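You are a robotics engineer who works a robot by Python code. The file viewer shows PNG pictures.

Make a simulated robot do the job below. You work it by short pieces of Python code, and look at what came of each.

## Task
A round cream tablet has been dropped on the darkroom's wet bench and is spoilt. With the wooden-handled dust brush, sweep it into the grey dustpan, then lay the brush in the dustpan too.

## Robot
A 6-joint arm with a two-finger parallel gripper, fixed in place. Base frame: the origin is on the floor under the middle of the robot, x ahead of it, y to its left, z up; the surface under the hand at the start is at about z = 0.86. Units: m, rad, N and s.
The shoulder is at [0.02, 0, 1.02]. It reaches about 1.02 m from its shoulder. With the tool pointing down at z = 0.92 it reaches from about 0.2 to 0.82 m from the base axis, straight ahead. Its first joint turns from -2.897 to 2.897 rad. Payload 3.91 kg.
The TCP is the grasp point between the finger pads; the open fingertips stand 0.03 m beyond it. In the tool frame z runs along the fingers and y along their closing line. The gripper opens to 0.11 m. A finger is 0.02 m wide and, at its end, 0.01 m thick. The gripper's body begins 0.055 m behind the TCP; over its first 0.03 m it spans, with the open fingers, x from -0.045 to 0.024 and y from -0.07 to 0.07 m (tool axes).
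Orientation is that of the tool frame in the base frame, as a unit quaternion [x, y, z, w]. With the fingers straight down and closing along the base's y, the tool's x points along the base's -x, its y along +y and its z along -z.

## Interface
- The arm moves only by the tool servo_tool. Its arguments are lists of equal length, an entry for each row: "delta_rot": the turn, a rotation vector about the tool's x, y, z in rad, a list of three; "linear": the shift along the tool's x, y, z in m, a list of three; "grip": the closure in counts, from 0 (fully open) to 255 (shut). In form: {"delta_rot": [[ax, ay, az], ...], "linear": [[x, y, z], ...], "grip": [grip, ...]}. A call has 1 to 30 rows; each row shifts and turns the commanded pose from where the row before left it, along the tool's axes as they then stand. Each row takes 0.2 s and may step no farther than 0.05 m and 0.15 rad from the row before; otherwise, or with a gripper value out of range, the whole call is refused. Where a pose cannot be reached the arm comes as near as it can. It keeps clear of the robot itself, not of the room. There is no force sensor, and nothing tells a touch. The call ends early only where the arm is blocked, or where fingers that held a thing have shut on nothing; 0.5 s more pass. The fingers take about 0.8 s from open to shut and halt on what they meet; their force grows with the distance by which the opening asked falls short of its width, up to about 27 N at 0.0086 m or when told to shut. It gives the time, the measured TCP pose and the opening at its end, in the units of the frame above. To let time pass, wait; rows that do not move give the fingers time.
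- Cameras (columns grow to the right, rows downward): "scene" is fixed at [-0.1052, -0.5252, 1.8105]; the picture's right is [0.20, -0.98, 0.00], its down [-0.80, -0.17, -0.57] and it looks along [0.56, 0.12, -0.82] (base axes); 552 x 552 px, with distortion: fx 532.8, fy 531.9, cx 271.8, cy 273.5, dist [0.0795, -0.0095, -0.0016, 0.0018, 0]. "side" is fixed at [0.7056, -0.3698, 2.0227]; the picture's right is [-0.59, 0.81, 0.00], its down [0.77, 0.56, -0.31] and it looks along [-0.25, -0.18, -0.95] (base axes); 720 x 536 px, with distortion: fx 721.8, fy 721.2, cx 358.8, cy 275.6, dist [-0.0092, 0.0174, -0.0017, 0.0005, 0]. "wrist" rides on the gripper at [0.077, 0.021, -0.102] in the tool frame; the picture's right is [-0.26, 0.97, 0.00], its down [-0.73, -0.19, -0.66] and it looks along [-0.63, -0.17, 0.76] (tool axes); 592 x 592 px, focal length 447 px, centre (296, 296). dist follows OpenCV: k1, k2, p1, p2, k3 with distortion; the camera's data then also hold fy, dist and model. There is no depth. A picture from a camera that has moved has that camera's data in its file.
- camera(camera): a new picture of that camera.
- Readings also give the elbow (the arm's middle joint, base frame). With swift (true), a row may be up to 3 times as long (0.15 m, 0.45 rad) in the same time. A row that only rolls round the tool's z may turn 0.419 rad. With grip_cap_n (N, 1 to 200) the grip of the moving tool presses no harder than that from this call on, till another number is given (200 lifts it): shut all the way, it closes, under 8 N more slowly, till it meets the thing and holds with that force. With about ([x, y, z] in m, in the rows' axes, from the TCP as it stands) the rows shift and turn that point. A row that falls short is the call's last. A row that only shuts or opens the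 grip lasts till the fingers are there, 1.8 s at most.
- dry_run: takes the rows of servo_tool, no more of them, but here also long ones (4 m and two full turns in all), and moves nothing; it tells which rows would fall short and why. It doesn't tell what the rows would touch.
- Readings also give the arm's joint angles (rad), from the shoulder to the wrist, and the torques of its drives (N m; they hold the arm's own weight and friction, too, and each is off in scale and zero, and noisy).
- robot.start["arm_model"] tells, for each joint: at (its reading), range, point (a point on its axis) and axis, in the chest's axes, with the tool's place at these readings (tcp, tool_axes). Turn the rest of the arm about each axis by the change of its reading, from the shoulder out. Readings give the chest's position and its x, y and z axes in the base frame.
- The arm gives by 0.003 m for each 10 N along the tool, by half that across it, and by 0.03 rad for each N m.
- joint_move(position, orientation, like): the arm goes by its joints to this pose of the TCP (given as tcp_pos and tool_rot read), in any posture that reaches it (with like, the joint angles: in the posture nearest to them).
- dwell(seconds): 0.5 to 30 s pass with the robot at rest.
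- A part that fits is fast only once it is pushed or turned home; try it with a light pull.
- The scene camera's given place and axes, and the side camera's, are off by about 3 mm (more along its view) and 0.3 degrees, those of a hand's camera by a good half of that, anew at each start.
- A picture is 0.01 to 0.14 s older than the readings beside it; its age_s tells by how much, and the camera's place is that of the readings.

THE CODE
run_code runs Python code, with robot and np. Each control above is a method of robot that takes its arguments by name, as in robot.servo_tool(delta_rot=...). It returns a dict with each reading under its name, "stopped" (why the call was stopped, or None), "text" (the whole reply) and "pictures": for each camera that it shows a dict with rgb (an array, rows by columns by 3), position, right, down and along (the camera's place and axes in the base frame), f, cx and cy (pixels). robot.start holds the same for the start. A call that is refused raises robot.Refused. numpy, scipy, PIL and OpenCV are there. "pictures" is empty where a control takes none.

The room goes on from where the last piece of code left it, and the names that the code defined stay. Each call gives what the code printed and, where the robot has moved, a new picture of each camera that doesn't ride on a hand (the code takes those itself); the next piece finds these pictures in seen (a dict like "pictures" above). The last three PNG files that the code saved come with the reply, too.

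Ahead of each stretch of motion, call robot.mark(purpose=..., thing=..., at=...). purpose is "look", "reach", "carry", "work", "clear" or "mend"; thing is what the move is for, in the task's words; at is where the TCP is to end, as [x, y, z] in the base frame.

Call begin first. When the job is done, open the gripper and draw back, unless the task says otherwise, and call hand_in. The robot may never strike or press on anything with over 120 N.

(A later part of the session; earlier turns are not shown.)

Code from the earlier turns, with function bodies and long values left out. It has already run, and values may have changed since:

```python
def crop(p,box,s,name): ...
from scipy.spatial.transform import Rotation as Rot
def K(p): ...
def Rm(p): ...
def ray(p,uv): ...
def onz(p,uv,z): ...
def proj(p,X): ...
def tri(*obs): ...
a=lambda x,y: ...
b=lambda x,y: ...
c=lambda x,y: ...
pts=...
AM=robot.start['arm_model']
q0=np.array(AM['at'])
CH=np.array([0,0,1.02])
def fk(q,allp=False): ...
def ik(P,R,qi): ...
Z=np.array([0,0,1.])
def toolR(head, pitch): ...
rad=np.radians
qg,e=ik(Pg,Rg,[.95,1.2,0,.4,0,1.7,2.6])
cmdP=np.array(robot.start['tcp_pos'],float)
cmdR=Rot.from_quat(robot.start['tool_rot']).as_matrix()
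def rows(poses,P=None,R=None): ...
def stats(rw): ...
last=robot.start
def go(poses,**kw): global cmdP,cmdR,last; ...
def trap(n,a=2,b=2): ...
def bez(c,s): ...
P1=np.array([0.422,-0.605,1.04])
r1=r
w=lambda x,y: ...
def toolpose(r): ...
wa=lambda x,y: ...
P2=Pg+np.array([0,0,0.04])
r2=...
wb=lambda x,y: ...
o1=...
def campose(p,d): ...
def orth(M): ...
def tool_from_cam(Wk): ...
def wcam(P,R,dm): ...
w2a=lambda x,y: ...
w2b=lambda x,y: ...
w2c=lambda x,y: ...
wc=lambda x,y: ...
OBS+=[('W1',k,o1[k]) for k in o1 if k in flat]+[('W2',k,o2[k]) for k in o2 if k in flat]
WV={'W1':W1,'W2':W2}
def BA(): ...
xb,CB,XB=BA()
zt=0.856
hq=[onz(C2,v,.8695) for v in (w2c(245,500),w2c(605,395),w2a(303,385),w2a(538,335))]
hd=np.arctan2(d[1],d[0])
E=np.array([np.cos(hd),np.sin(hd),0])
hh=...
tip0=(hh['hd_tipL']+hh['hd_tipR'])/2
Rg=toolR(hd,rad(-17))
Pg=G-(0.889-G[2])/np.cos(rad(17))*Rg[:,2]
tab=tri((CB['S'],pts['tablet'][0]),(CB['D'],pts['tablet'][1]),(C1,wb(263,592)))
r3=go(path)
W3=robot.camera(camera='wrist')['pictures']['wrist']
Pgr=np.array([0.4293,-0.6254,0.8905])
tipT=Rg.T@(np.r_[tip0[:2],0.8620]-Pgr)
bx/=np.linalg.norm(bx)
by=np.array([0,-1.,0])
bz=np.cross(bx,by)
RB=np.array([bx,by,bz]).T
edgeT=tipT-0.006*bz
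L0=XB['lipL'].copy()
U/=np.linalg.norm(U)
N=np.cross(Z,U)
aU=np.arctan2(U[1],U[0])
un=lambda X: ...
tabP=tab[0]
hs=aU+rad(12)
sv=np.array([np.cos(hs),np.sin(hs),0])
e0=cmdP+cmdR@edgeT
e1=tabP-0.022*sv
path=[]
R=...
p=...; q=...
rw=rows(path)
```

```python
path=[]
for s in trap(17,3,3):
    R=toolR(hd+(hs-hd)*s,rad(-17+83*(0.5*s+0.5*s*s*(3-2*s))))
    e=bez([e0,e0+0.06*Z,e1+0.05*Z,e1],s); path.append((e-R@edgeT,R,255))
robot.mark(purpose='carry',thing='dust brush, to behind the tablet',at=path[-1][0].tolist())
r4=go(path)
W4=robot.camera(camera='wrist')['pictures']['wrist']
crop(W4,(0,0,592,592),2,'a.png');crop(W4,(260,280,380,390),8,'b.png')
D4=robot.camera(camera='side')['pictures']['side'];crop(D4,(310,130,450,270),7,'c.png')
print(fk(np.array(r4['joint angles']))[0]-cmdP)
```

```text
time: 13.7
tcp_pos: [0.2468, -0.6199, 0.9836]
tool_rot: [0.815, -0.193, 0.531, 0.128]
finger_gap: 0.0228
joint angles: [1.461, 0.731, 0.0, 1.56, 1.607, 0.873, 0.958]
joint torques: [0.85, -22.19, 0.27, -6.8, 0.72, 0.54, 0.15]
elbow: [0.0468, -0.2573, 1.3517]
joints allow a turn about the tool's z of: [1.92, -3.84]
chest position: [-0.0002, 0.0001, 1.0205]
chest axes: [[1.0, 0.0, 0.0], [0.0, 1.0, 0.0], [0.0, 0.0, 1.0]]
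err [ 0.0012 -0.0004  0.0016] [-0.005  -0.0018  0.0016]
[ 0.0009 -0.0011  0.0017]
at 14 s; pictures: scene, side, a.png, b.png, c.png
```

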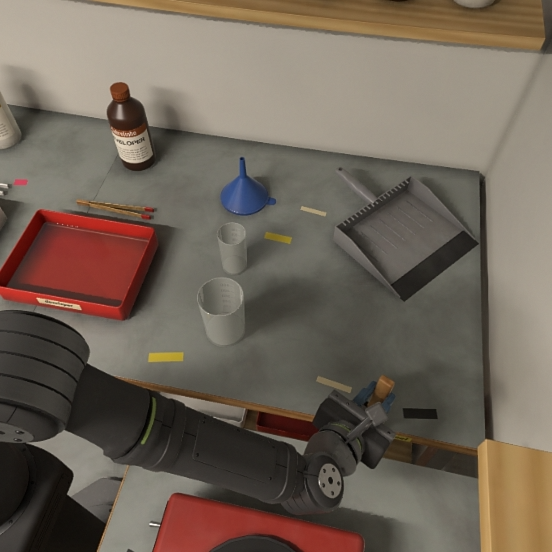

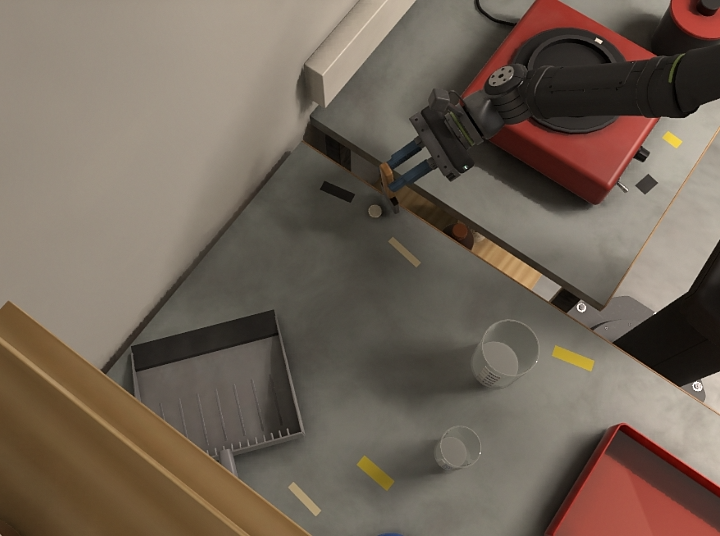

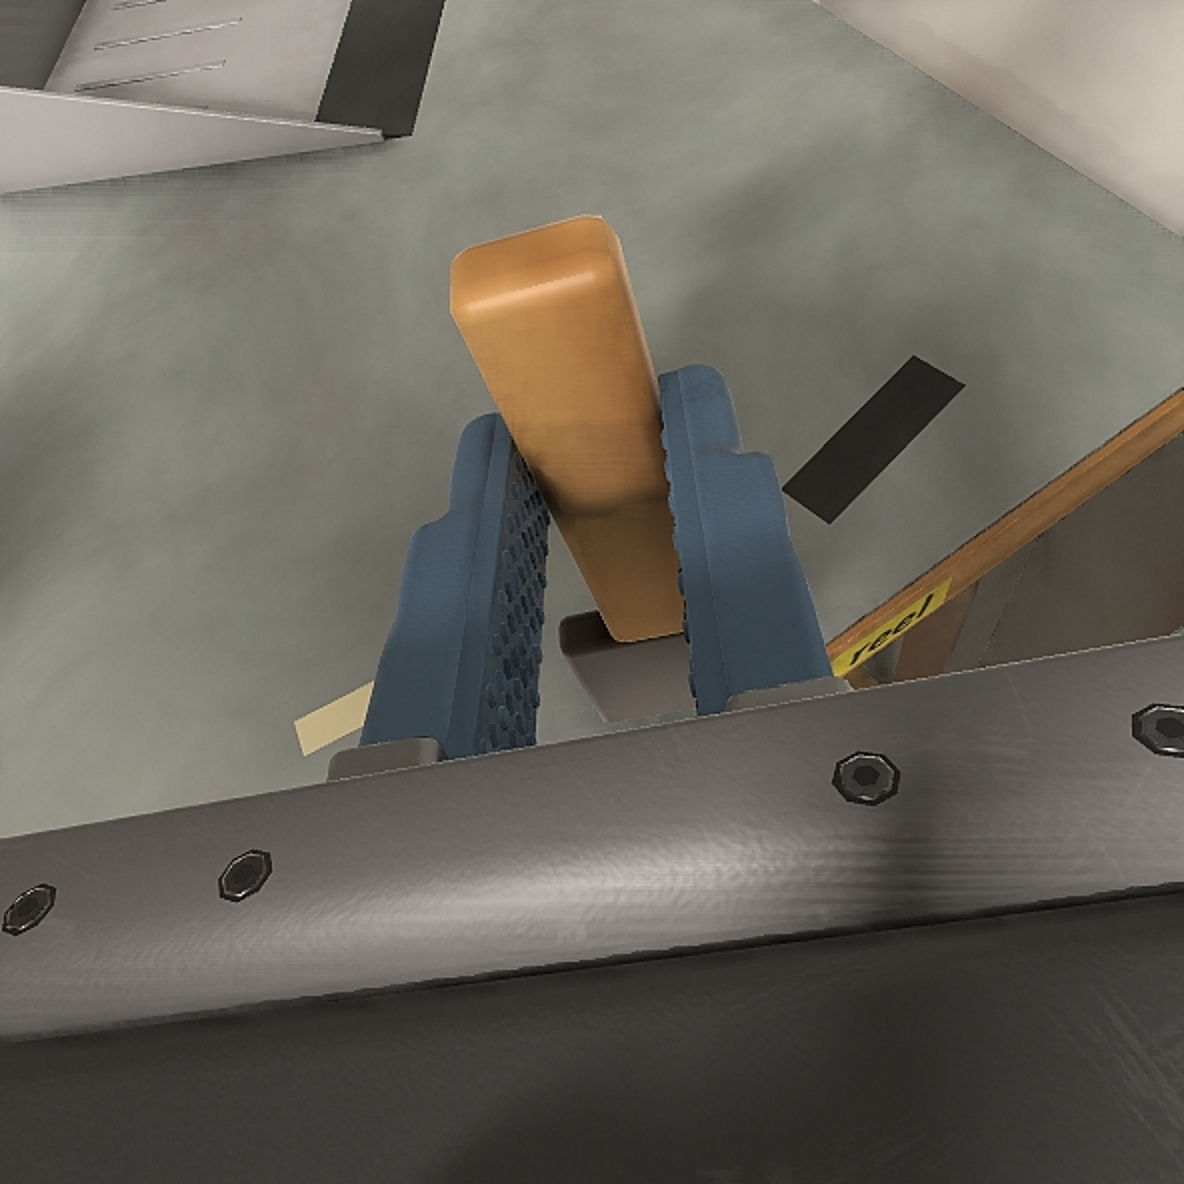

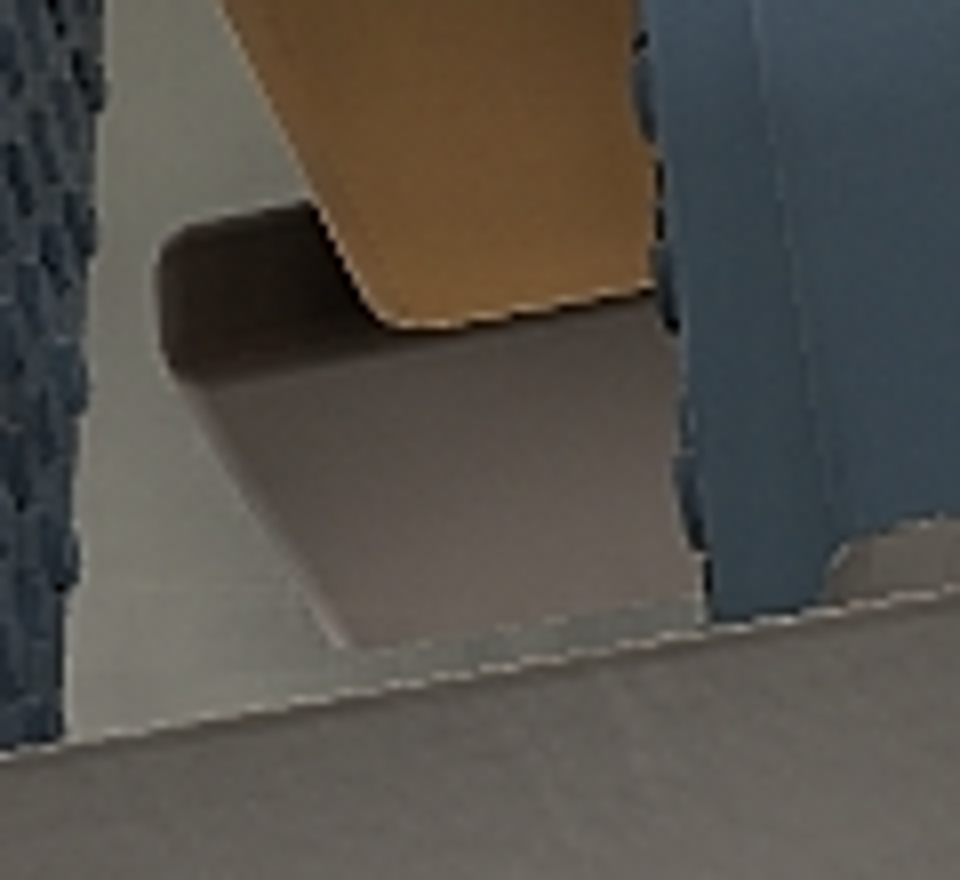

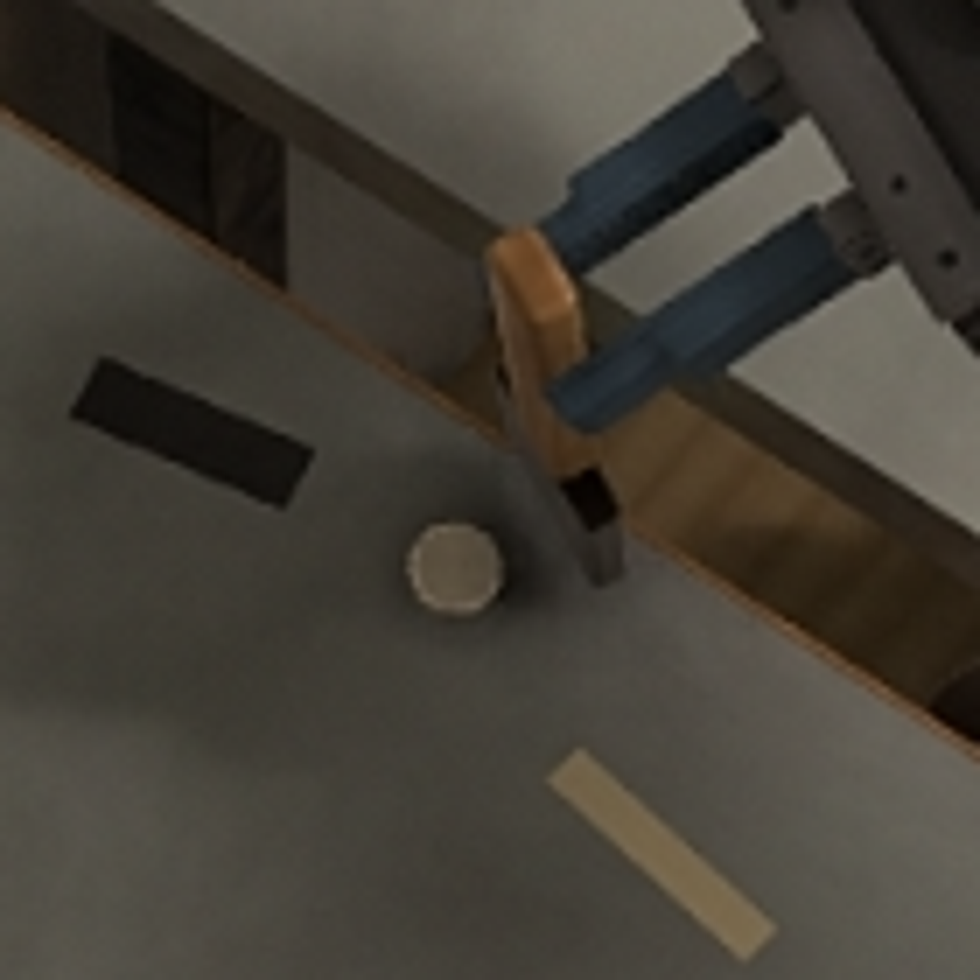

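```python
WV['W4']=W4;WV['W3']=W3
o4={'blk1':w(782,489),'blk2':w(914,355),'blk3':w(966,384),'blk4':w(830,524),'tape1':w(293,721),'tape4':w(304,757),'lipL':w(412,135)}
OBS+=[('W4',k,v) for k,v in o4.items()]+[('W3','blk1',(462+992/8-.5,250+176/8-.5))]
xb,CB,XB=BA();print(XB)
for c_,k,uv in OBS:
    if c_[0]=='W': print(c_,k,(proj(CB[c_],XB[k])[0]-uv).round(2))
crop(W4,(100,0,240,100),8,'a.png');crop(W4,(380,165,500,275),8,'b.png')
```

```text
cost 46.96553917744045 63 zt 0.8602847141058679 0.000623113421102492
[[ 0.0001  0.0004 -0.0011 -0.001   0.0025 -0.0018]
 [ 0.0009 -0.0011 -0.0023  0.0011 -0.0012  0.0015]
 [ 0.0019  0.0002 -0.0011  0.0003 -0.0024 -0.0008]]
[[ 0.0003 -0.0005 -0.0001 -0.0006 -0.0003 -0.0003]
 [ 0.     -0.0006  0.0015 -0.0005  0.0008 -0.0001]
 [-0.0004  0.0011 -0.0014  0.0002  0.0012  0.0015]
 [-0.      0.      0.0001 -0.      0.0001 -0.    ]]
{'tape1': array([ 0.3278, -0.5254,  0.8603]), 'tape2': array([ 0.3173, -0.5916,  0.8603]), 'tape3': array([ 0.3056, -0.59  ,  0.8603]), 'tape4': array([ 0.3157, -0.5237,  0.8603]), 'blk1': array([ 0.2969, -0.686 ,  0.8603]), 'blk2': array([ 0.3079, -0.7453,  0.8603]), 'blk3': array([ 0.2898, -0.7487,  0.8603]), 'blk4': array([ 0.2785, -0.6894,  0.8603]), 'tapeB1': array([ 0.7489, -0.4209,  0.8603]), 'lipL': array([ 0.5292, -0.6755,  0.8603]), 'lipR': array([ 0.7163, -0.8261,  0.8603])}
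W1 tape1 [-0.21 -0.22]
W1 tape4 [-0.15  0.15]
W1 tape3 [ 0.36 -0.15]
W1 blk1 [0.15 0.07]
W1 blk4 [-0.15  0.02]
W2 tape1 [-0.1  -0.03]
W2 tape4 [-0.05  0.03]
W2 tape3 [-0.32  0.15]
W2 blk1 [0.54 0.26]
W2 blk4 [-0.08 -0.22]
W4 blk1 [-0.57 -0.08]
W4 blk2 [ 0.22 -0.07]
W4 blk3 [-0.05  0.12]
W4 blk4 [0.1  0.02]
W4 tape1 [0.27 0.37]
W4 tape4 [ 0.06 -0.23]
W4 lipL [-0.13  0.22]
W3 blk1 [0.   0.01]
at 14 s; pictures: a.png, b.png
```

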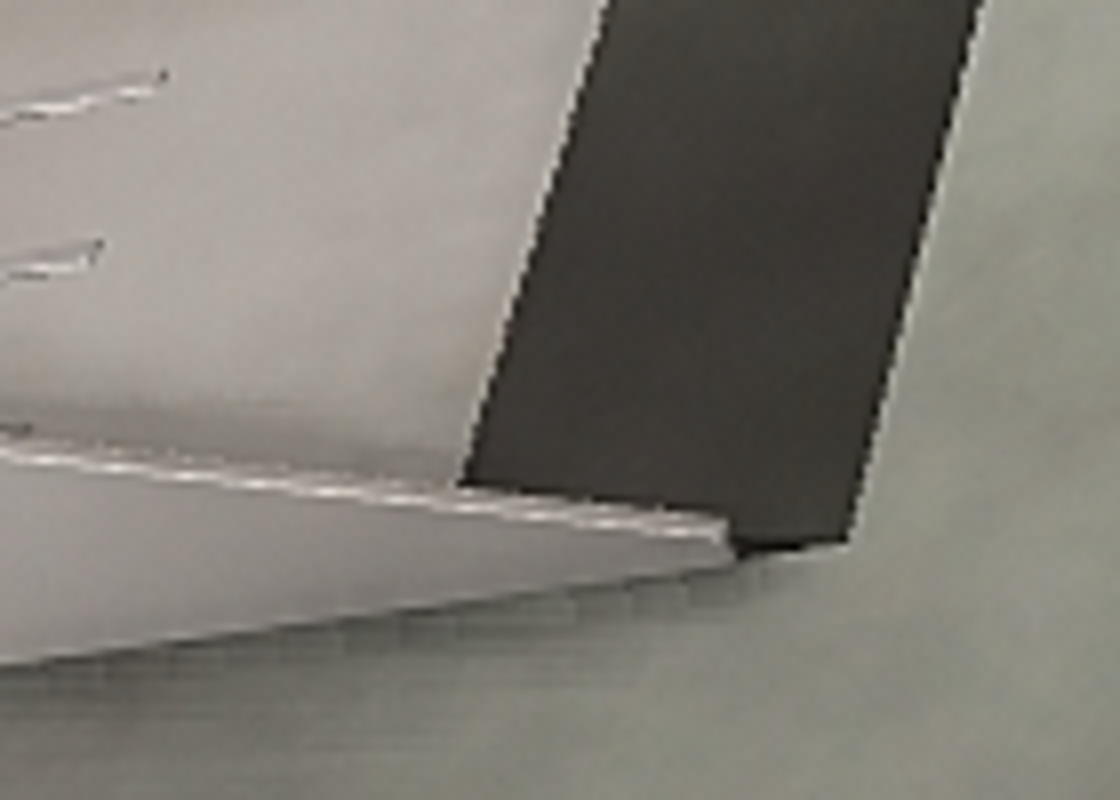

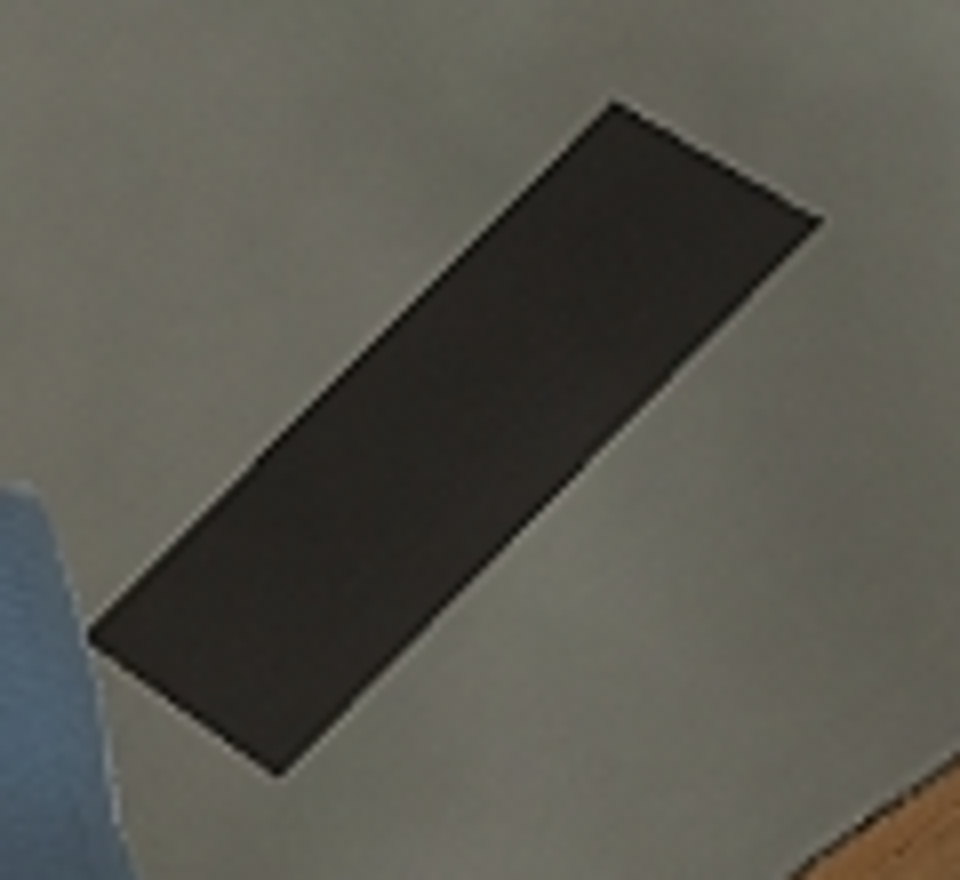

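```python
zt=0.860
C1,C2=CB['W1'],CB['W2']
hh={k:tri((C1,o1[k]),(C2,v))[0] for k,v in {'hd_tipL':w2a(255,733),'hd_tipR':w2a(835,603),'hd_bkL':w2a(113,452),'hd_bkR':w2a(779,303)}.items()};print(hh)
nk=[tri((C1,wa(385,318)),(C2,w2a(303,385)))[0],tri((C1,wa(580,267)),(C2,w2a(538,335)))[0]];print(nk)
hq=[onz(C2,v,.8735) for v in (w2c(245,500),w2c(605,395),w2a(303,385),w2a(538,335))];print(hq)
tip0=(hh['hd_tipL']+hh['hd_tipR'])/2
print('len',((hq[0]+hq[1])/2-tip0)@E,'w',np.linalg.norm(hh['hd_tipL']-hh['hd_tipR']))
CT=wcam(np.zeros(3),np.eye(3),xb[12:18])
Pgr=np.array([0.4296,-0.6254,0.8912])
print('tip top edge in tool',Rg.T@(tip0-Pgr),Rg.T@(hh['hd_tipL']-Pgr),'L',(Pgr-tip0)@E)
w3a=lambda x,y:(260+x/8-.5,280+y/8-.5)
o,d=ray(CT,w3a(340,655))
for zz in (.048,.050,.052,.054): print(o+d*(zz-o[2])/d[2])
# tip corner seen in side cam and wrist cam now
d4=lambda x,y:(310+x/7-.5,130+y/7-.5)
X,e=tri((CB['D'],d4(624,574)),(CB['W4'],w3a(340,655)));print('tip rear-left corner now',X,e,X[2]-xb[18])
P4=CB['W4']['position']-(Rm(CB['W4']).T@Rm(CT))@CT['position'];R4=Rm(CB['W4']).T@Rm(CT);print(P4,cmdP,R4.T@(X-P4))
tab=tri((CB['S'],pts['tablet'][0]),(CB['D'],pts['tablet'][1]),(C1,wb(263,592)));print(tab)
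L0=XB['lipL'].copy();U=XB['lipR']-L0;U/=np.linalg.norm(U);N=np.cross(Z,U);aU=np.arctan2(U[1],U[0]);L0[2]=zt
for k in ('rampL','rampR','backL'): print(k,un(tri((CB['S'],pts[k][0]),(CB['D'],pts[k][1]))[0]))
w4a=lambda x,y:(100+x/8-.5,y/8-.5)
for h in (.003,.005,.007,.009):
    print(h,[un(onz(CB[c_],v,zt+h))[1].round(4) for c_,v in (('W4',w4a(461,482)),('W4',w4a(608,4)),('S',a(510,431)),('D',c(425,284)),('D',c(425,293)))])
print([un(onz(CB[c_],v,zt)).round(4) for c_,v in (('W4',w4a(850,541)),('W4',w4a(985,4)),('W4',w4a(735,562)),('W4',w4a(4,665)))])
```

```text
{'hd_tipL': array([ 0.3452, -0.5552,  0.8715]), 'hd_tipR': array([ 0.3207, -0.5973,  0.8693]), 'hd_bkL': array([ 0.3825, -0.5755,  0.8731]), 'hd_bkR': array([ 0.358 , -0.6171,  0.8715])}
[array([ 0.3793, -0.5907,  0.8744]), array([ 0.3715, -0.6059,  0.8749])]
[array([ 0.4598, -0.6342,  0.8735]), array([ 0.4517, -0.6492,  0.8735]), array([ 0.3782, -0.5903,  0.8735]), array([ 0.37  , -0.6049,  0.8735])]
len 0.13913194401219436 w 0.048819801903159
tip top edge in tool [-0.0976  0.0027  0.0516] [-0.0971 -0.0217  0.0503] L 0.10836348317019384
[-0.093  -0.0226  0.048 ]
[-0.0952 -0.0232  0.05  ]
[-0.0975 -0.0237  0.052 ]
[-0.0998 -0.0243  0.054 ]
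tip rear-left corner now [ 0.2652 -0.6045  0.8712] [np.float64(0.0009), np.float64(0.0009)] 0.01087466352776234
[ 0.2467 -0.6211  0.9826] [ 0.2456 -0.6195  0.982 ] [-0.0982 -0.0233  0.0534]
(array([ 0.286 , -0.6404,  0.867 ]), [np.float64(0.0003), np.float64(0.0004), np.float64(0.0001)])
rampL [0.0031 0.0434 0.0083]
rampR [0.2376 0.043  0.008 ]
backL [-0.0004  0.2133  0.0492]
0.003 [np.float64(0.0472), np.float64(0.0474), np.float64(0.0448), np.float64(0.0399), np.float64(0.0436)]
0.005 [np.float64(0.0454), np.float64(0.0455), np.float64(0.0441), np.float64(0.0405), np.float64(0.0441)]
0.007 [np.float64(0.0436), np.float64(0.0437), np.float64(0.0434), np.float64(0.041), np.float64(0.0447)]
0.009 [np.float64(0.0418), np.float64(0.0419), np.float64(0.0428), np.float64(0.0415), np.float64(0.0452)]
[array([ 0.0004, -0.0001,  0.    ]), array([ 0.0852, -0.0004,  0.    ]), array([-0.0003,  0.0129,  0.    ]), array([-0.0002,  0.1027,  0.    ])]
at 14 s; pictures: none, as the robot has not moved
```

```python
tipT=np.array([-0.0968,0,0.0572]);HT=0.0054;HW=0.0245;rT=0.0118
edgeT=tipT-HT*bz
botT=np.array([tipT+zz*bz+yy*by for zz in np.linspace(-HT,HT,5) for yy in np.linspace(-HW,HW,33)])
def surf(n): return np.where(n<0,0,np.where(n<0.0435,np.minimum(n/0.0428,1)*0.008,0.0025))
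def bpose(cu,cn,al,pitch,roll=0,off=0,gap=0.0015):
    h=aU+rad(al);s=np.array([np.cos(h),np.sin(h),0]);l=np.cross(Z,s)
    R=Rot.from_rotvec(s*rad(roll)).as_matrix()@toolR(h,rad(pitch))   # roll>0 raises the left end
    e=L0+cu*U+cn*N-rT*s-off*l; P=e-R@edgeT
    B=P+botT@R.T; cl=B[:,2]-zt-surf((B-L0)@N)
    return P+Z*(gap-cl.min()),R,255
t0=un(tab[0])[:2];tE=np.array([0.025,-0.0205]);a0,a1=rad(12),rad(43)
k_=np.linalg.solve(np.array([[np.cos(a0),np.cos(a1)],[np.sin(a0),np.sin(a1)]]),tE-t0);tM=t0+k_[0]*np.array([np.cos(a0),np.sin(a0)]);print(t0,tM,k_)
def curve(s):
    d=(1-s)*(tM-t0)+s*(tE-tM);return bez([t0,tM,tE],s),np.degrees(np.arctan2(d[1],d[0]))
s0=np.array([np.cos(a0),np.sin(a0)])
path=[bpose(*(t0-0.012*s0),12,66,gap=.006),bpose(*(t0-0.009*s0),12,66,gap=.0025),bpose(*(t0-0.003*s0),12,66)]
for s in trap(12,1,2)*0.55:
    c_,al=curve(s);path.append(bpose(*c_,al,66+7*s))
print(un(cmdP+cmdR@edgeT))
for p,r,g in path: print(un(p+r@edgeT))
rw=rows(path);print(stats(rw));dr=robot.dry_run(**rw)['text'];print(dr)
def look(tag=''):
    Wk=robot.camera(camera='wrist')['pictures']['wrist'];Dk=robot.camera(camera='side')['pictures']['side']
    crop(Wk,(0,0,592,592),2,'a.png')
    u,v=proj(CB['D'],cmdP+cmdR@edgeT)[0].round().astype(int);crop(Dk,(u-60,v-60,u+60,v+60),8,'b.png');print('side crop origin',u-60,v-60)
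    pm,Rr=tool_from_cam(Wk);pf,Rf=fk(np.array(last['joint angles']))
    print('edge cmd',un(cmdP+cmdR@edgeT),'meas',un(pm+Rr@edgeT),'fk',un(pf+Rf@edgeT))
    return Wk,Dk,(u-60,v-60)
if 'every row' in dr:
    robot.mark(purpose='work',thing='cream tablet, swept into the grey dustpan with the brush',at=bpose(.11,.058,43,76)[0].tolist())
    r5=go(path);W5,D5,O5=look()
```

```text
[-0.2114 -0.1253] [-0.0507 -0.0911] [0.1642 0.1035]
[-0.2382 -0.1305  0.0097]
[-0.2346 -0.1302  0.006 ]
[-0.2317 -0.1296  0.0025]
[-0.2258 -0.1283  0.0015]
[-0.2145 -0.126   0.0015]
[-0.1981 -0.1224  0.0015]
[-0.1822 -0.1187  0.0015]
[-0.1667 -0.1147  0.0015]
[-0.1516 -0.1106  0.0015]
[-0.1371 -0.1062  0.0015]
[-0.1229 -0.1017  0.0015]
[-0.1093 -0.097   0.0015]
[-0.0961 -0.0921  0.0015]
[-0.0833 -0.087   0.0015]
[-0.0751 -0.0835  0.0015]
[-0.071  -0.0817  0.0015]
(15, np.float64(0.0161), np.float64(0.0275))
every row is in reach
time: 16.9
tcp_pos: [0.3999, -0.6898, 0.9748]
tool_rot: [0.815, -0.095, 0.568, 0.066]
finger_gap: 0.0228
joint angles: [1.281, 1.009, 0.0, 1.079, 1.489, 0.956, 1.176]
joint torques: [1.12, -28.77, 0.18, -7.8, 0.91, 0.37, 0.11]
elbow: [0.1172, -0.3236, 1.2704]
joints allow a turn about the tool's z of: [1.745, -4.189]
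chest position: [-0.0002, 0.0001, 1.0205]
chest axes: [[1.0, 0.0, 0.0], [0.0, 1.0, 0.0], [0.0, 0.0, 1.0]]
err [ 0.0023 -0.0012  0.0025] [0.0008 0.0017 0.0021]
side crop origin 243 194
edge cmd [-0.071  -0.0817  0.0015] meas [-0.0684 -0.0815  0.0039] fk [-0.0695 -0.0802  0.0041]
at 17 s; pictures: scene, side, a.png, b.png
```

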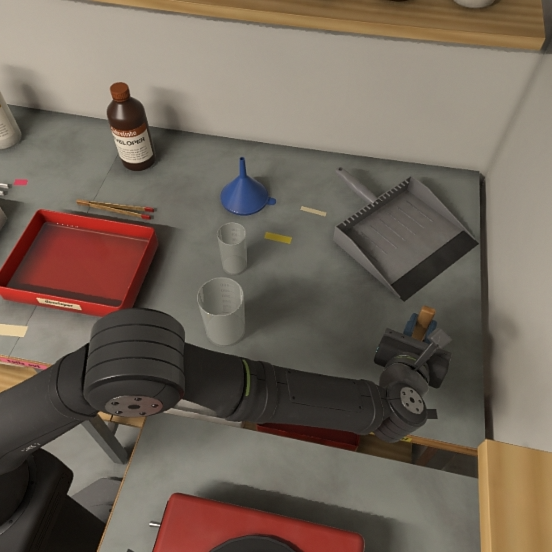

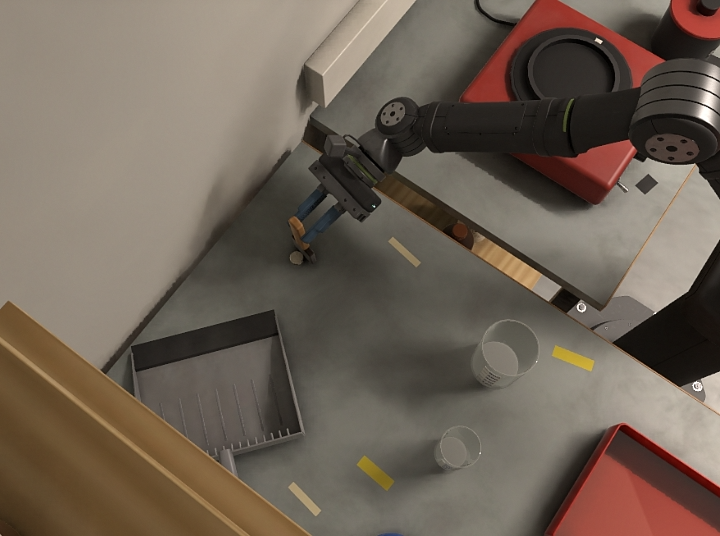

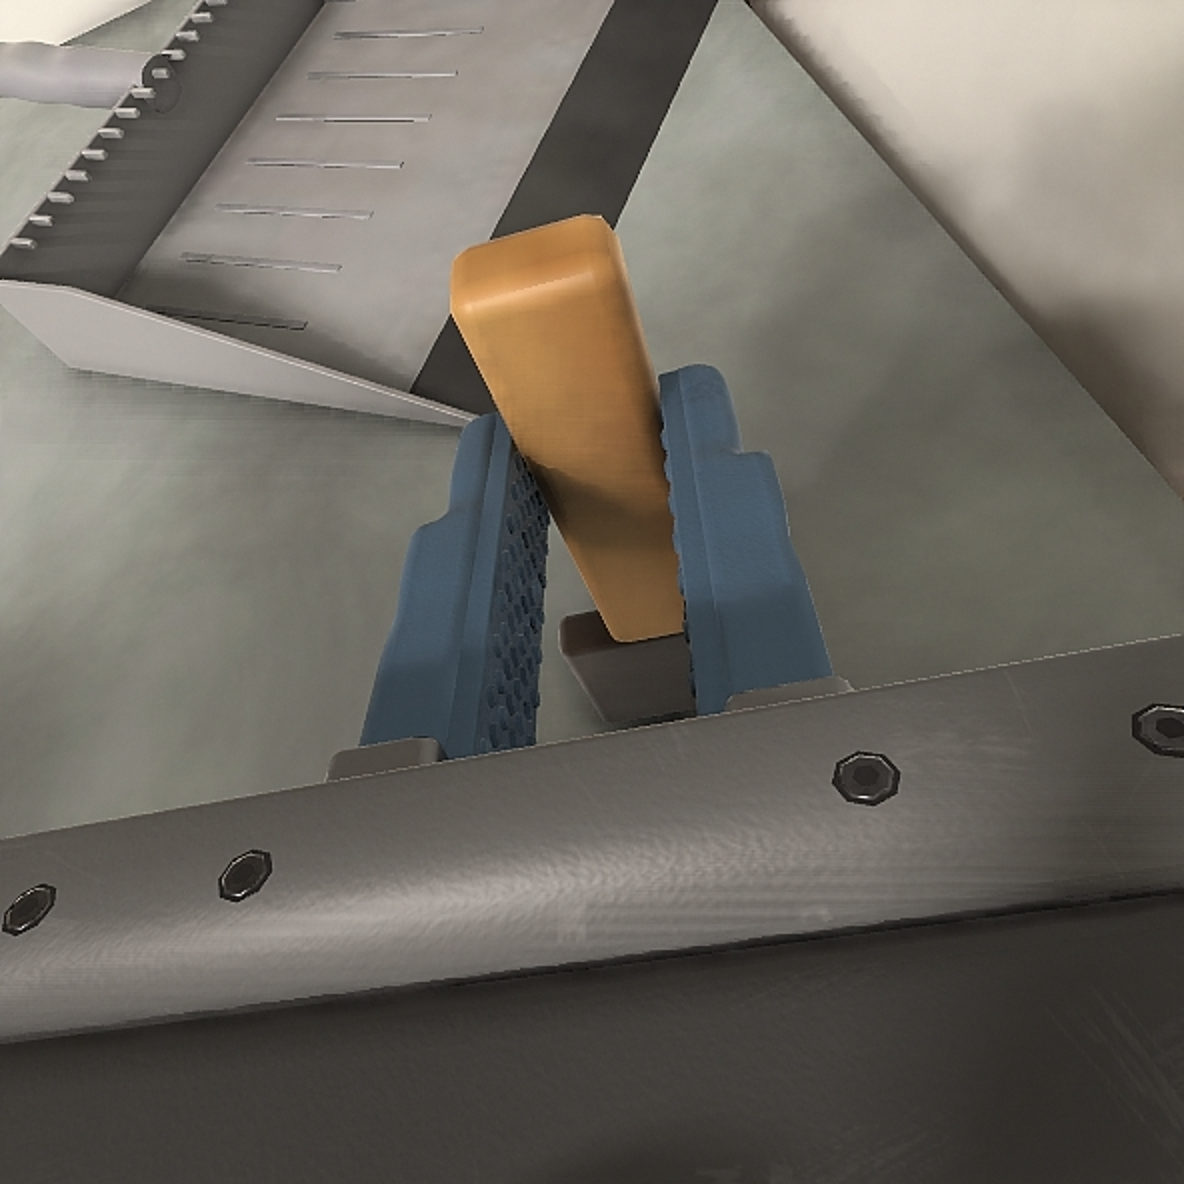

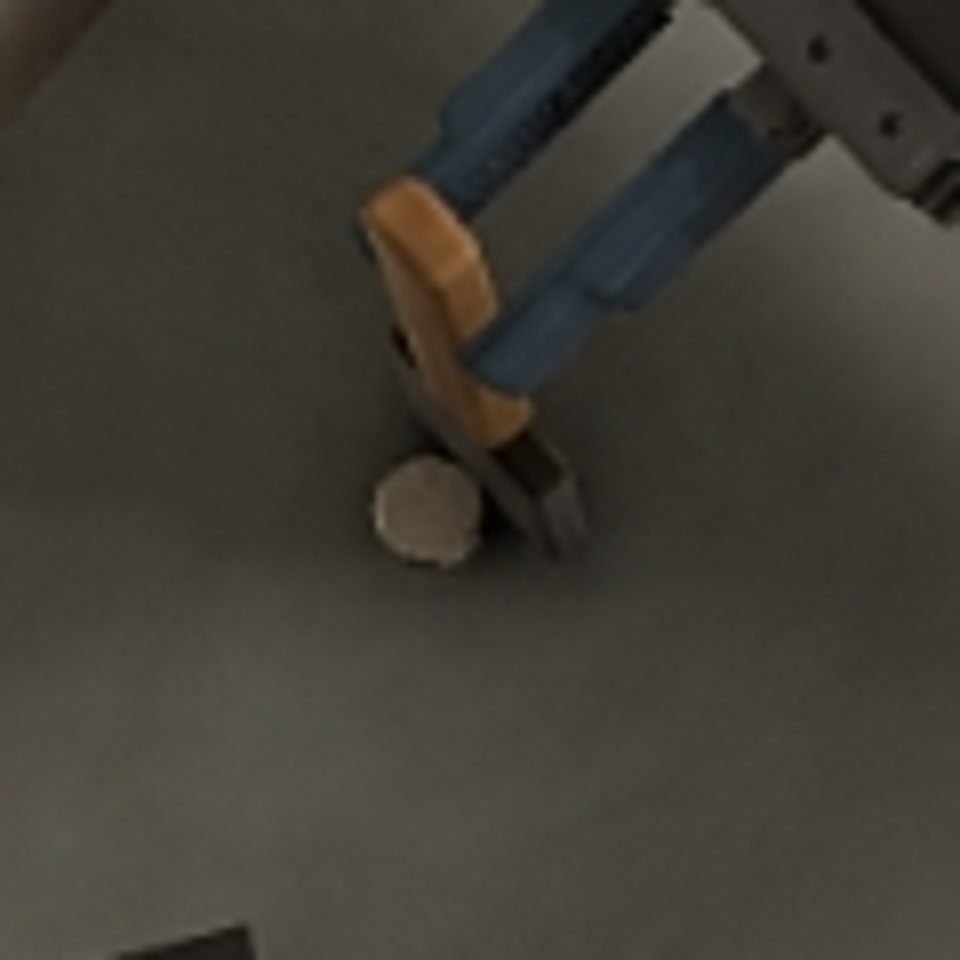

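```python
Pm0,Rm0=toolpose(robot.start);Pt0=np.array(AM['tcp'])+CH;Rt0=orth(np.array(AM['tool_axes']).T)
dR=Rt0@Rm0.T;print(Rot.from_matrix(dR).as_rotvec())
fix=lambda P:Pt0+dR@(P-Pm0)
for Pc,rk in ((P1,r1),(P2,r2),(Pg,r3),(np.array([0.2456,-0.6195,0.982]),r4),(cmdP,r5)):
    print(fix(Pc)-Pc,np.array(rk['tcp_pos'])-fix(Pc),fk(np.array(rk['joint angles']))[0]-fix(Pc))
sd=lambda O,x,y:(O[0]+x/8-.5,O[1]+y/8-.5)
tp=onz(CB['D'],sd(O5,428,511),zt+.007);print(un(tp),curve(.55))
Pn,Rn=fix(cmdP),dR@cmdR
print('tablet in tool rel edge',Rn.T@(tp-Pn)-edgeT,un(Pn+Rn@edgeT))
C5=wcam(Pn,Rn,xb[12:18])
print([un(onz(C5,v,zt)) for v in (w(719,1),w(620,220),w(70,367),w(460,427))],[un(onz(C5,v,zt+.008)) for v in (w(613,1),w(411,388))])
print('floor back',[un(onz(C5,v,zt+.0025)) for v in (w(326,1),w(118,298))],'ribs',[un(onz(C5,v,zt+.003)) for v in (w(305,325),w(340,268),w(182,257),w(372,214),w(403,164))])
```

```text
[-0.0021  0.0001  0.0019]
[ 0.0015 -0.0013  0.0013] [-0.0022  0.0002  0.0012] [-0.001   0.0011 -0.0005]
[ 0.0016 -0.0015  0.0013] [-0.0016  0.0006 -0.0007] [-0.0008  0.0001  0.0003]
[ 0.0016 -0.0016  0.0013] [0.0007 0.0021 0.0012] [-0.0003  0.0023  0.0006]
[ 0.0016 -0.0017  0.0013] [-0.0004  0.0013  0.0003] [-0.0008  0.0006  0.0004]
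[ 0.0017 -0.0015  0.0014] [0.0006 0.0003 0.001 ] [0.0003 0.0016 0.0011]
[-0.0585 -0.0771  0.007 ] (array([-0.0603, -0.0767]), np.float64(25.440523049284625))
tablet in tool rel edge [ 0.0076 -0.      0.0091] [-0.0686 -0.082   0.003 ]
[array([ 0.2307, -0.0012,  0.    ]), array([ 0.0995, -0.0019,  0.    ]), array([-0.0017,  0.2107,  0.    ]), array([-0.0011,  0.0215,  0.    ])] [array([0.2201, 0.0423, 0.008 ]), array([0.0062, 0.0411, 0.008 ])]
floor back [array([0.2393, 0.2109, 0.0025]), array([0.0347, 0.2076, 0.0025])] ribs [array([0.0317, 0.1048, 0.003 ]), array([0.0617, 0.1046, 0.003 ]), array([0.0601, 0.1877, 0.003 ]), array([0.0918, 0.1049, 0.003 ]), array([0.1216, 0.1045, 0.003 ])]
at 17 s; pictures: none, as the robot has not moved
```

```python
cmdP,cmdR=Pn,Rn
def bpose2(cu,cn,al,beta=0,pitch=73,off=0,gap=0.0012):
    h=aU+rad(al);s=np.array([np.cos(h),np.sin(h),0]);l=np.cross(Z,s)
    R=Rot.from_rotvec(U*rad(beta)).as_matrix()@toolR(h,rad(pitch))
    e=L0+cu*U+cn*N-rT*s-off*l; P=e-R@edgeT
    B=P+botT@R.T; cl=B[:,2]-zt-surf((B-L0)@N+0.0005)
    return P+Z*(gap-cl.min()),R,255
def report(path,q):
    for p,r,g in path:
        q,e=ik(p,r,q);ps=fk(q,True)[2];ed=un(p+r@edgeT);B=np.array([un(x) for x in p+botT@r.T]);m=B[:,1]>0
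        print(ed,'gap %.4f'%(ed[2]-surf(ed[1])),'minu %.3f'%(B[m,0].min() if m.any() else 9),'q4 %.2f'%q[3],'reach %.3f'%np.linalg.norm(ps[5]-ps[1]),round(e,4),ps[5])
path=[]
for tau in trap(8,1,0):
    s=.55+.45*tau;c_,al=curve(s);path.append(bpose2(*c_,al+6*np.sin(np.pi*tau)+tau,0,66+7*s))
d43=np.array([np.cos(rad(43)),np.sin(rad(43))])
at_n=lambda n:tE+d43*(n-tE[1])/d43[1]
for n_,be in [(-.012,1),(-.005,2.5),(.002,4),(.008,5.5),(.013,6.5),(.016,7)]:
    path.append(bpose2(*at_n(n_),44,be))
p2=[bpose2(*at_n(n_),al,be) for n_,be,al in [(.022,7.5,44),(.03,7,43),(.037,3,43),(.044,-3,43),(.05,-9,42),(.056,-14,42),(.063,-14,41),(.07,-11,40),(.077,-8,39),(.081,-7,38)]]
report(path,np.array(r5['joint angles']));print();report(p2,np.array([1.1,1.4,0,.3,1.3,1.2,1.5]))
rw=rows(path+p2);print(stats(rw));print(robot.dry_run(**rw)['text'])
```

```text
[-0.064  -0.0789  0.0012] gap 0.0012 minu 9.000 q4 1.03 reach 0.683 0.0 [ 0.2151 -0.6545  1.0418]
[-0.0505 -0.0729  0.0012] gap 0.0012 minu 9.000 q4 0.93 reach 0.706 0.0 [ 0.2255 -0.6748  1.0402]
[-0.0376 -0.0665  0.0012] gap 0.0012 minu 9.000 q4 0.83 reach 0.726 0.0 [ 0.237  -0.6929  1.0386]
[-0.0254 -0.0597  0.0012] gap 0.0012 minu 9.000 q4 0.73 reach 0.744 0.0 [ 0.2492 -0.7074  1.037 ]
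[-0.0139 -0.0525  0.0012] gap 0.0012 minu 9.000 q4 0.65 reach 0.758 0.0 [ 0.2616 -0.7178  1.0354]
[-0.003  -0.0449  0.0012] gap 0.0012 minu 9.000 q4 0.59 reach 0.767 0.0 [ 0.2738 -0.7242  1.0337]
[ 0.0071 -0.037   0.0012] gap 0.0012 minu 9.000 q4 0.54 reach 0.774 0.0 [ 0.2857 -0.7273  1.0321]
[ 0.0165 -0.0287  0.0013] gap 0.0013 minu 9.000 q4 0.50 reach 0.780 0.0 [ 0.2971 -0.7286  1.0305]
[ 0.0256 -0.0202  0.0017] gap 0.0017 minu 9.000 q4 0.46 reach 0.785 0.0 [ 0.3077 -0.73    1.0281]
[ 0.0331 -0.0132  0.0024] gap 0.0024 minu 0.012 q4 0.42 reach 0.790 0.0 [ 0.3153 -0.7326  1.0245]
[ 0.0406 -0.0062  0.0031] gap 0.0031 minu 0.016 q4 0.37 reach 0.795 0.0 [ 0.3229 -0.7351  1.0208]
[ 0.0471 -0.0002  0.0037] gap 0.0037 minu 0.022 q4 0.32 reach 0.800 0.0 [ 0.3291 -0.7377  1.017 ]
[0.0524 0.0048 0.0042] gap 0.0033 minu 0.028 q4 0.28 reach 0.803 0.0 [ 0.3348 -0.7392  1.0143]
[0.0557 0.0078 0.0044] gap 0.0029 minu 0.031 q4 0.26 reach 0.805 0.0 [ 0.3383 -0.7399  1.013 ]

[0.0621 0.0138 0.0048] gap 0.0023 minu 0.037 q4 0.21 reach 0.809 0.0 [ 0.3463 -0.7402  1.0119]
[0.0705 0.022  0.0065] gap 0.0024 minu 0.046 q4 0.22 reach 0.809 0.0 [ 0.3584 -0.7342  1.0155]
[0.078  0.029  0.0085] gap 0.0031 minu 0.053 q4 0.23 reach 0.808 0.0 [ 0.3755 -0.7251  1.0293]
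[0.0855 0.036  0.0096] gap 0.0029 minu 0.061 q4 0.27 reach 0.805 0.0 [ 0.3968 -0.7105  1.0467]
[0.0918 0.0421 0.0094] gap 0.0016 minu 0.067 q4 0.34 reach 0.798 0.0 [ 0.4174 -0.6907  1.0604]
[0.0983 0.0481 0.0081] gap 0.0056 minu 0.074 q4 0.36 reach 0.796 0.0 [ 0.4369 -0.6767  1.0691]
[0.1056 0.0553 0.0082] gap 0.0057 minu 0.081 q4 0.34 reach 0.798 0.0 [ 0.4469 -0.6719  1.0685]
[0.113  0.0624 0.0073] gap 0.0048 minu 0.089 q4 0.30 reach 0.802 0.0 [ 0.4505 -0.6751  1.0613]
[0.1204 0.0696 0.0063] gap 0.0038 minu 0.097 q4 0.25 reach 0.806 0.0 [ 0.4544 -0.6779  1.0538]
[0.1245 0.0737 0.0061] gap 0.0036 minu 0.101 q4 0.25 reach 0.806 0.0 [ 0.4582 -0.6759  1.0511]
(24, np.float64(0.0202), np.float64(0.1062))
every row is in reach
at 17 s; pictures: scene, side
```

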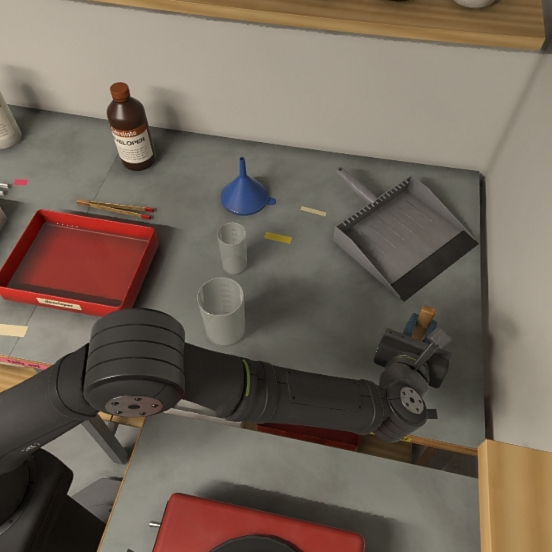

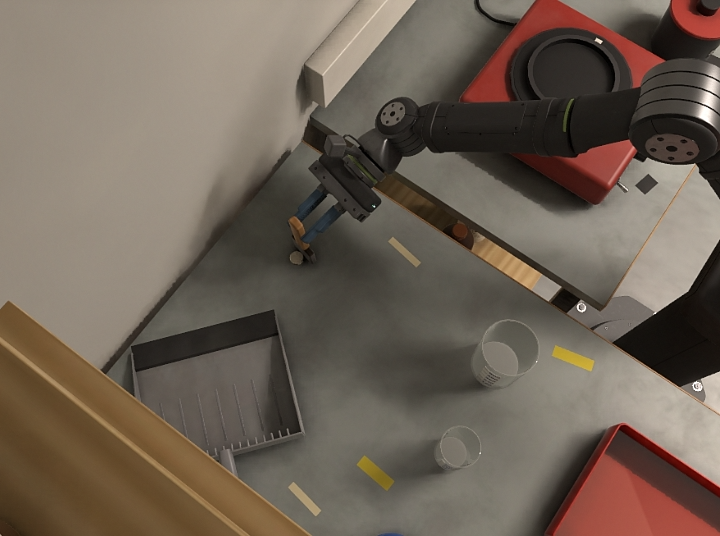

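```python
path=path[:8]+[bpose2(*at_n(n_),44,be,gap=.001) for n_,be in [(-.013,2),(-.007,4),(-.002,5.5),(.001,6.3)]]
report(path[8:],np.array(r5['joint angles']))
r6=go(path);W6,D6,O6=look()
```

```text
[ 0.0246 -0.0212  0.002 ] gap 0.0020 minu 9.000 q4 0.45 reach 0.786 0.0 [ 0.3045 -0.7323  1.0255]
[ 0.031  -0.0152  0.0029] gap 0.0029 minu 0.012 q4 0.41 reach 0.791 0.0 [ 0.3097 -0.7361  1.0206]
[ 0.0364 -0.0102  0.0035] gap 0.0035 minu 0.014 q4 0.37 reach 0.795 0.0 [ 0.3145 -0.7387  1.0168]
[ 0.0396 -0.0072  0.0039] gap 0.0039 minu 0.015 q4 0.34 reach 0.798 0.0 [ 0.3175 -0.74    1.0147]
time: 19.6
tcp_pos: [0.517, -0.7187, 0.9703]
tool_rot: [0.782, 0.014, 0.62, -0.06]
finger_gap: 0.0228
joint angles: [1.189, 1.408, 0.0, 0.34, 1.388, 1.271, 1.529]
joint torques: [0.77, -32.14, 0.19, -8.2, 1.04, -0.08, 0.16]
elbow: [0.1717, -0.3818, 1.1192]
joints allow a turn about the tool's z of: [1.396, -4.538]
chest position: [-0.0002, 0.0002, 1.0205]
chest axes: [[1.0, 0.0, 0.0], [0.0, 1.0, -0.0001], [0.0, 0.0001, 1.0]]
err [ 0.0006 -0.0007  0.0003] [-0.003   0.0059  0.0042]
side crop origin 189 251
edge cmd [ 0.0396 -0.0072  0.0039] meas [ 0.0406 -0.0073  0.0049] fk [ 0.0392 -0.0083  0.0054]
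at 20 s; pictures: scene, side, a.png, b.png
```

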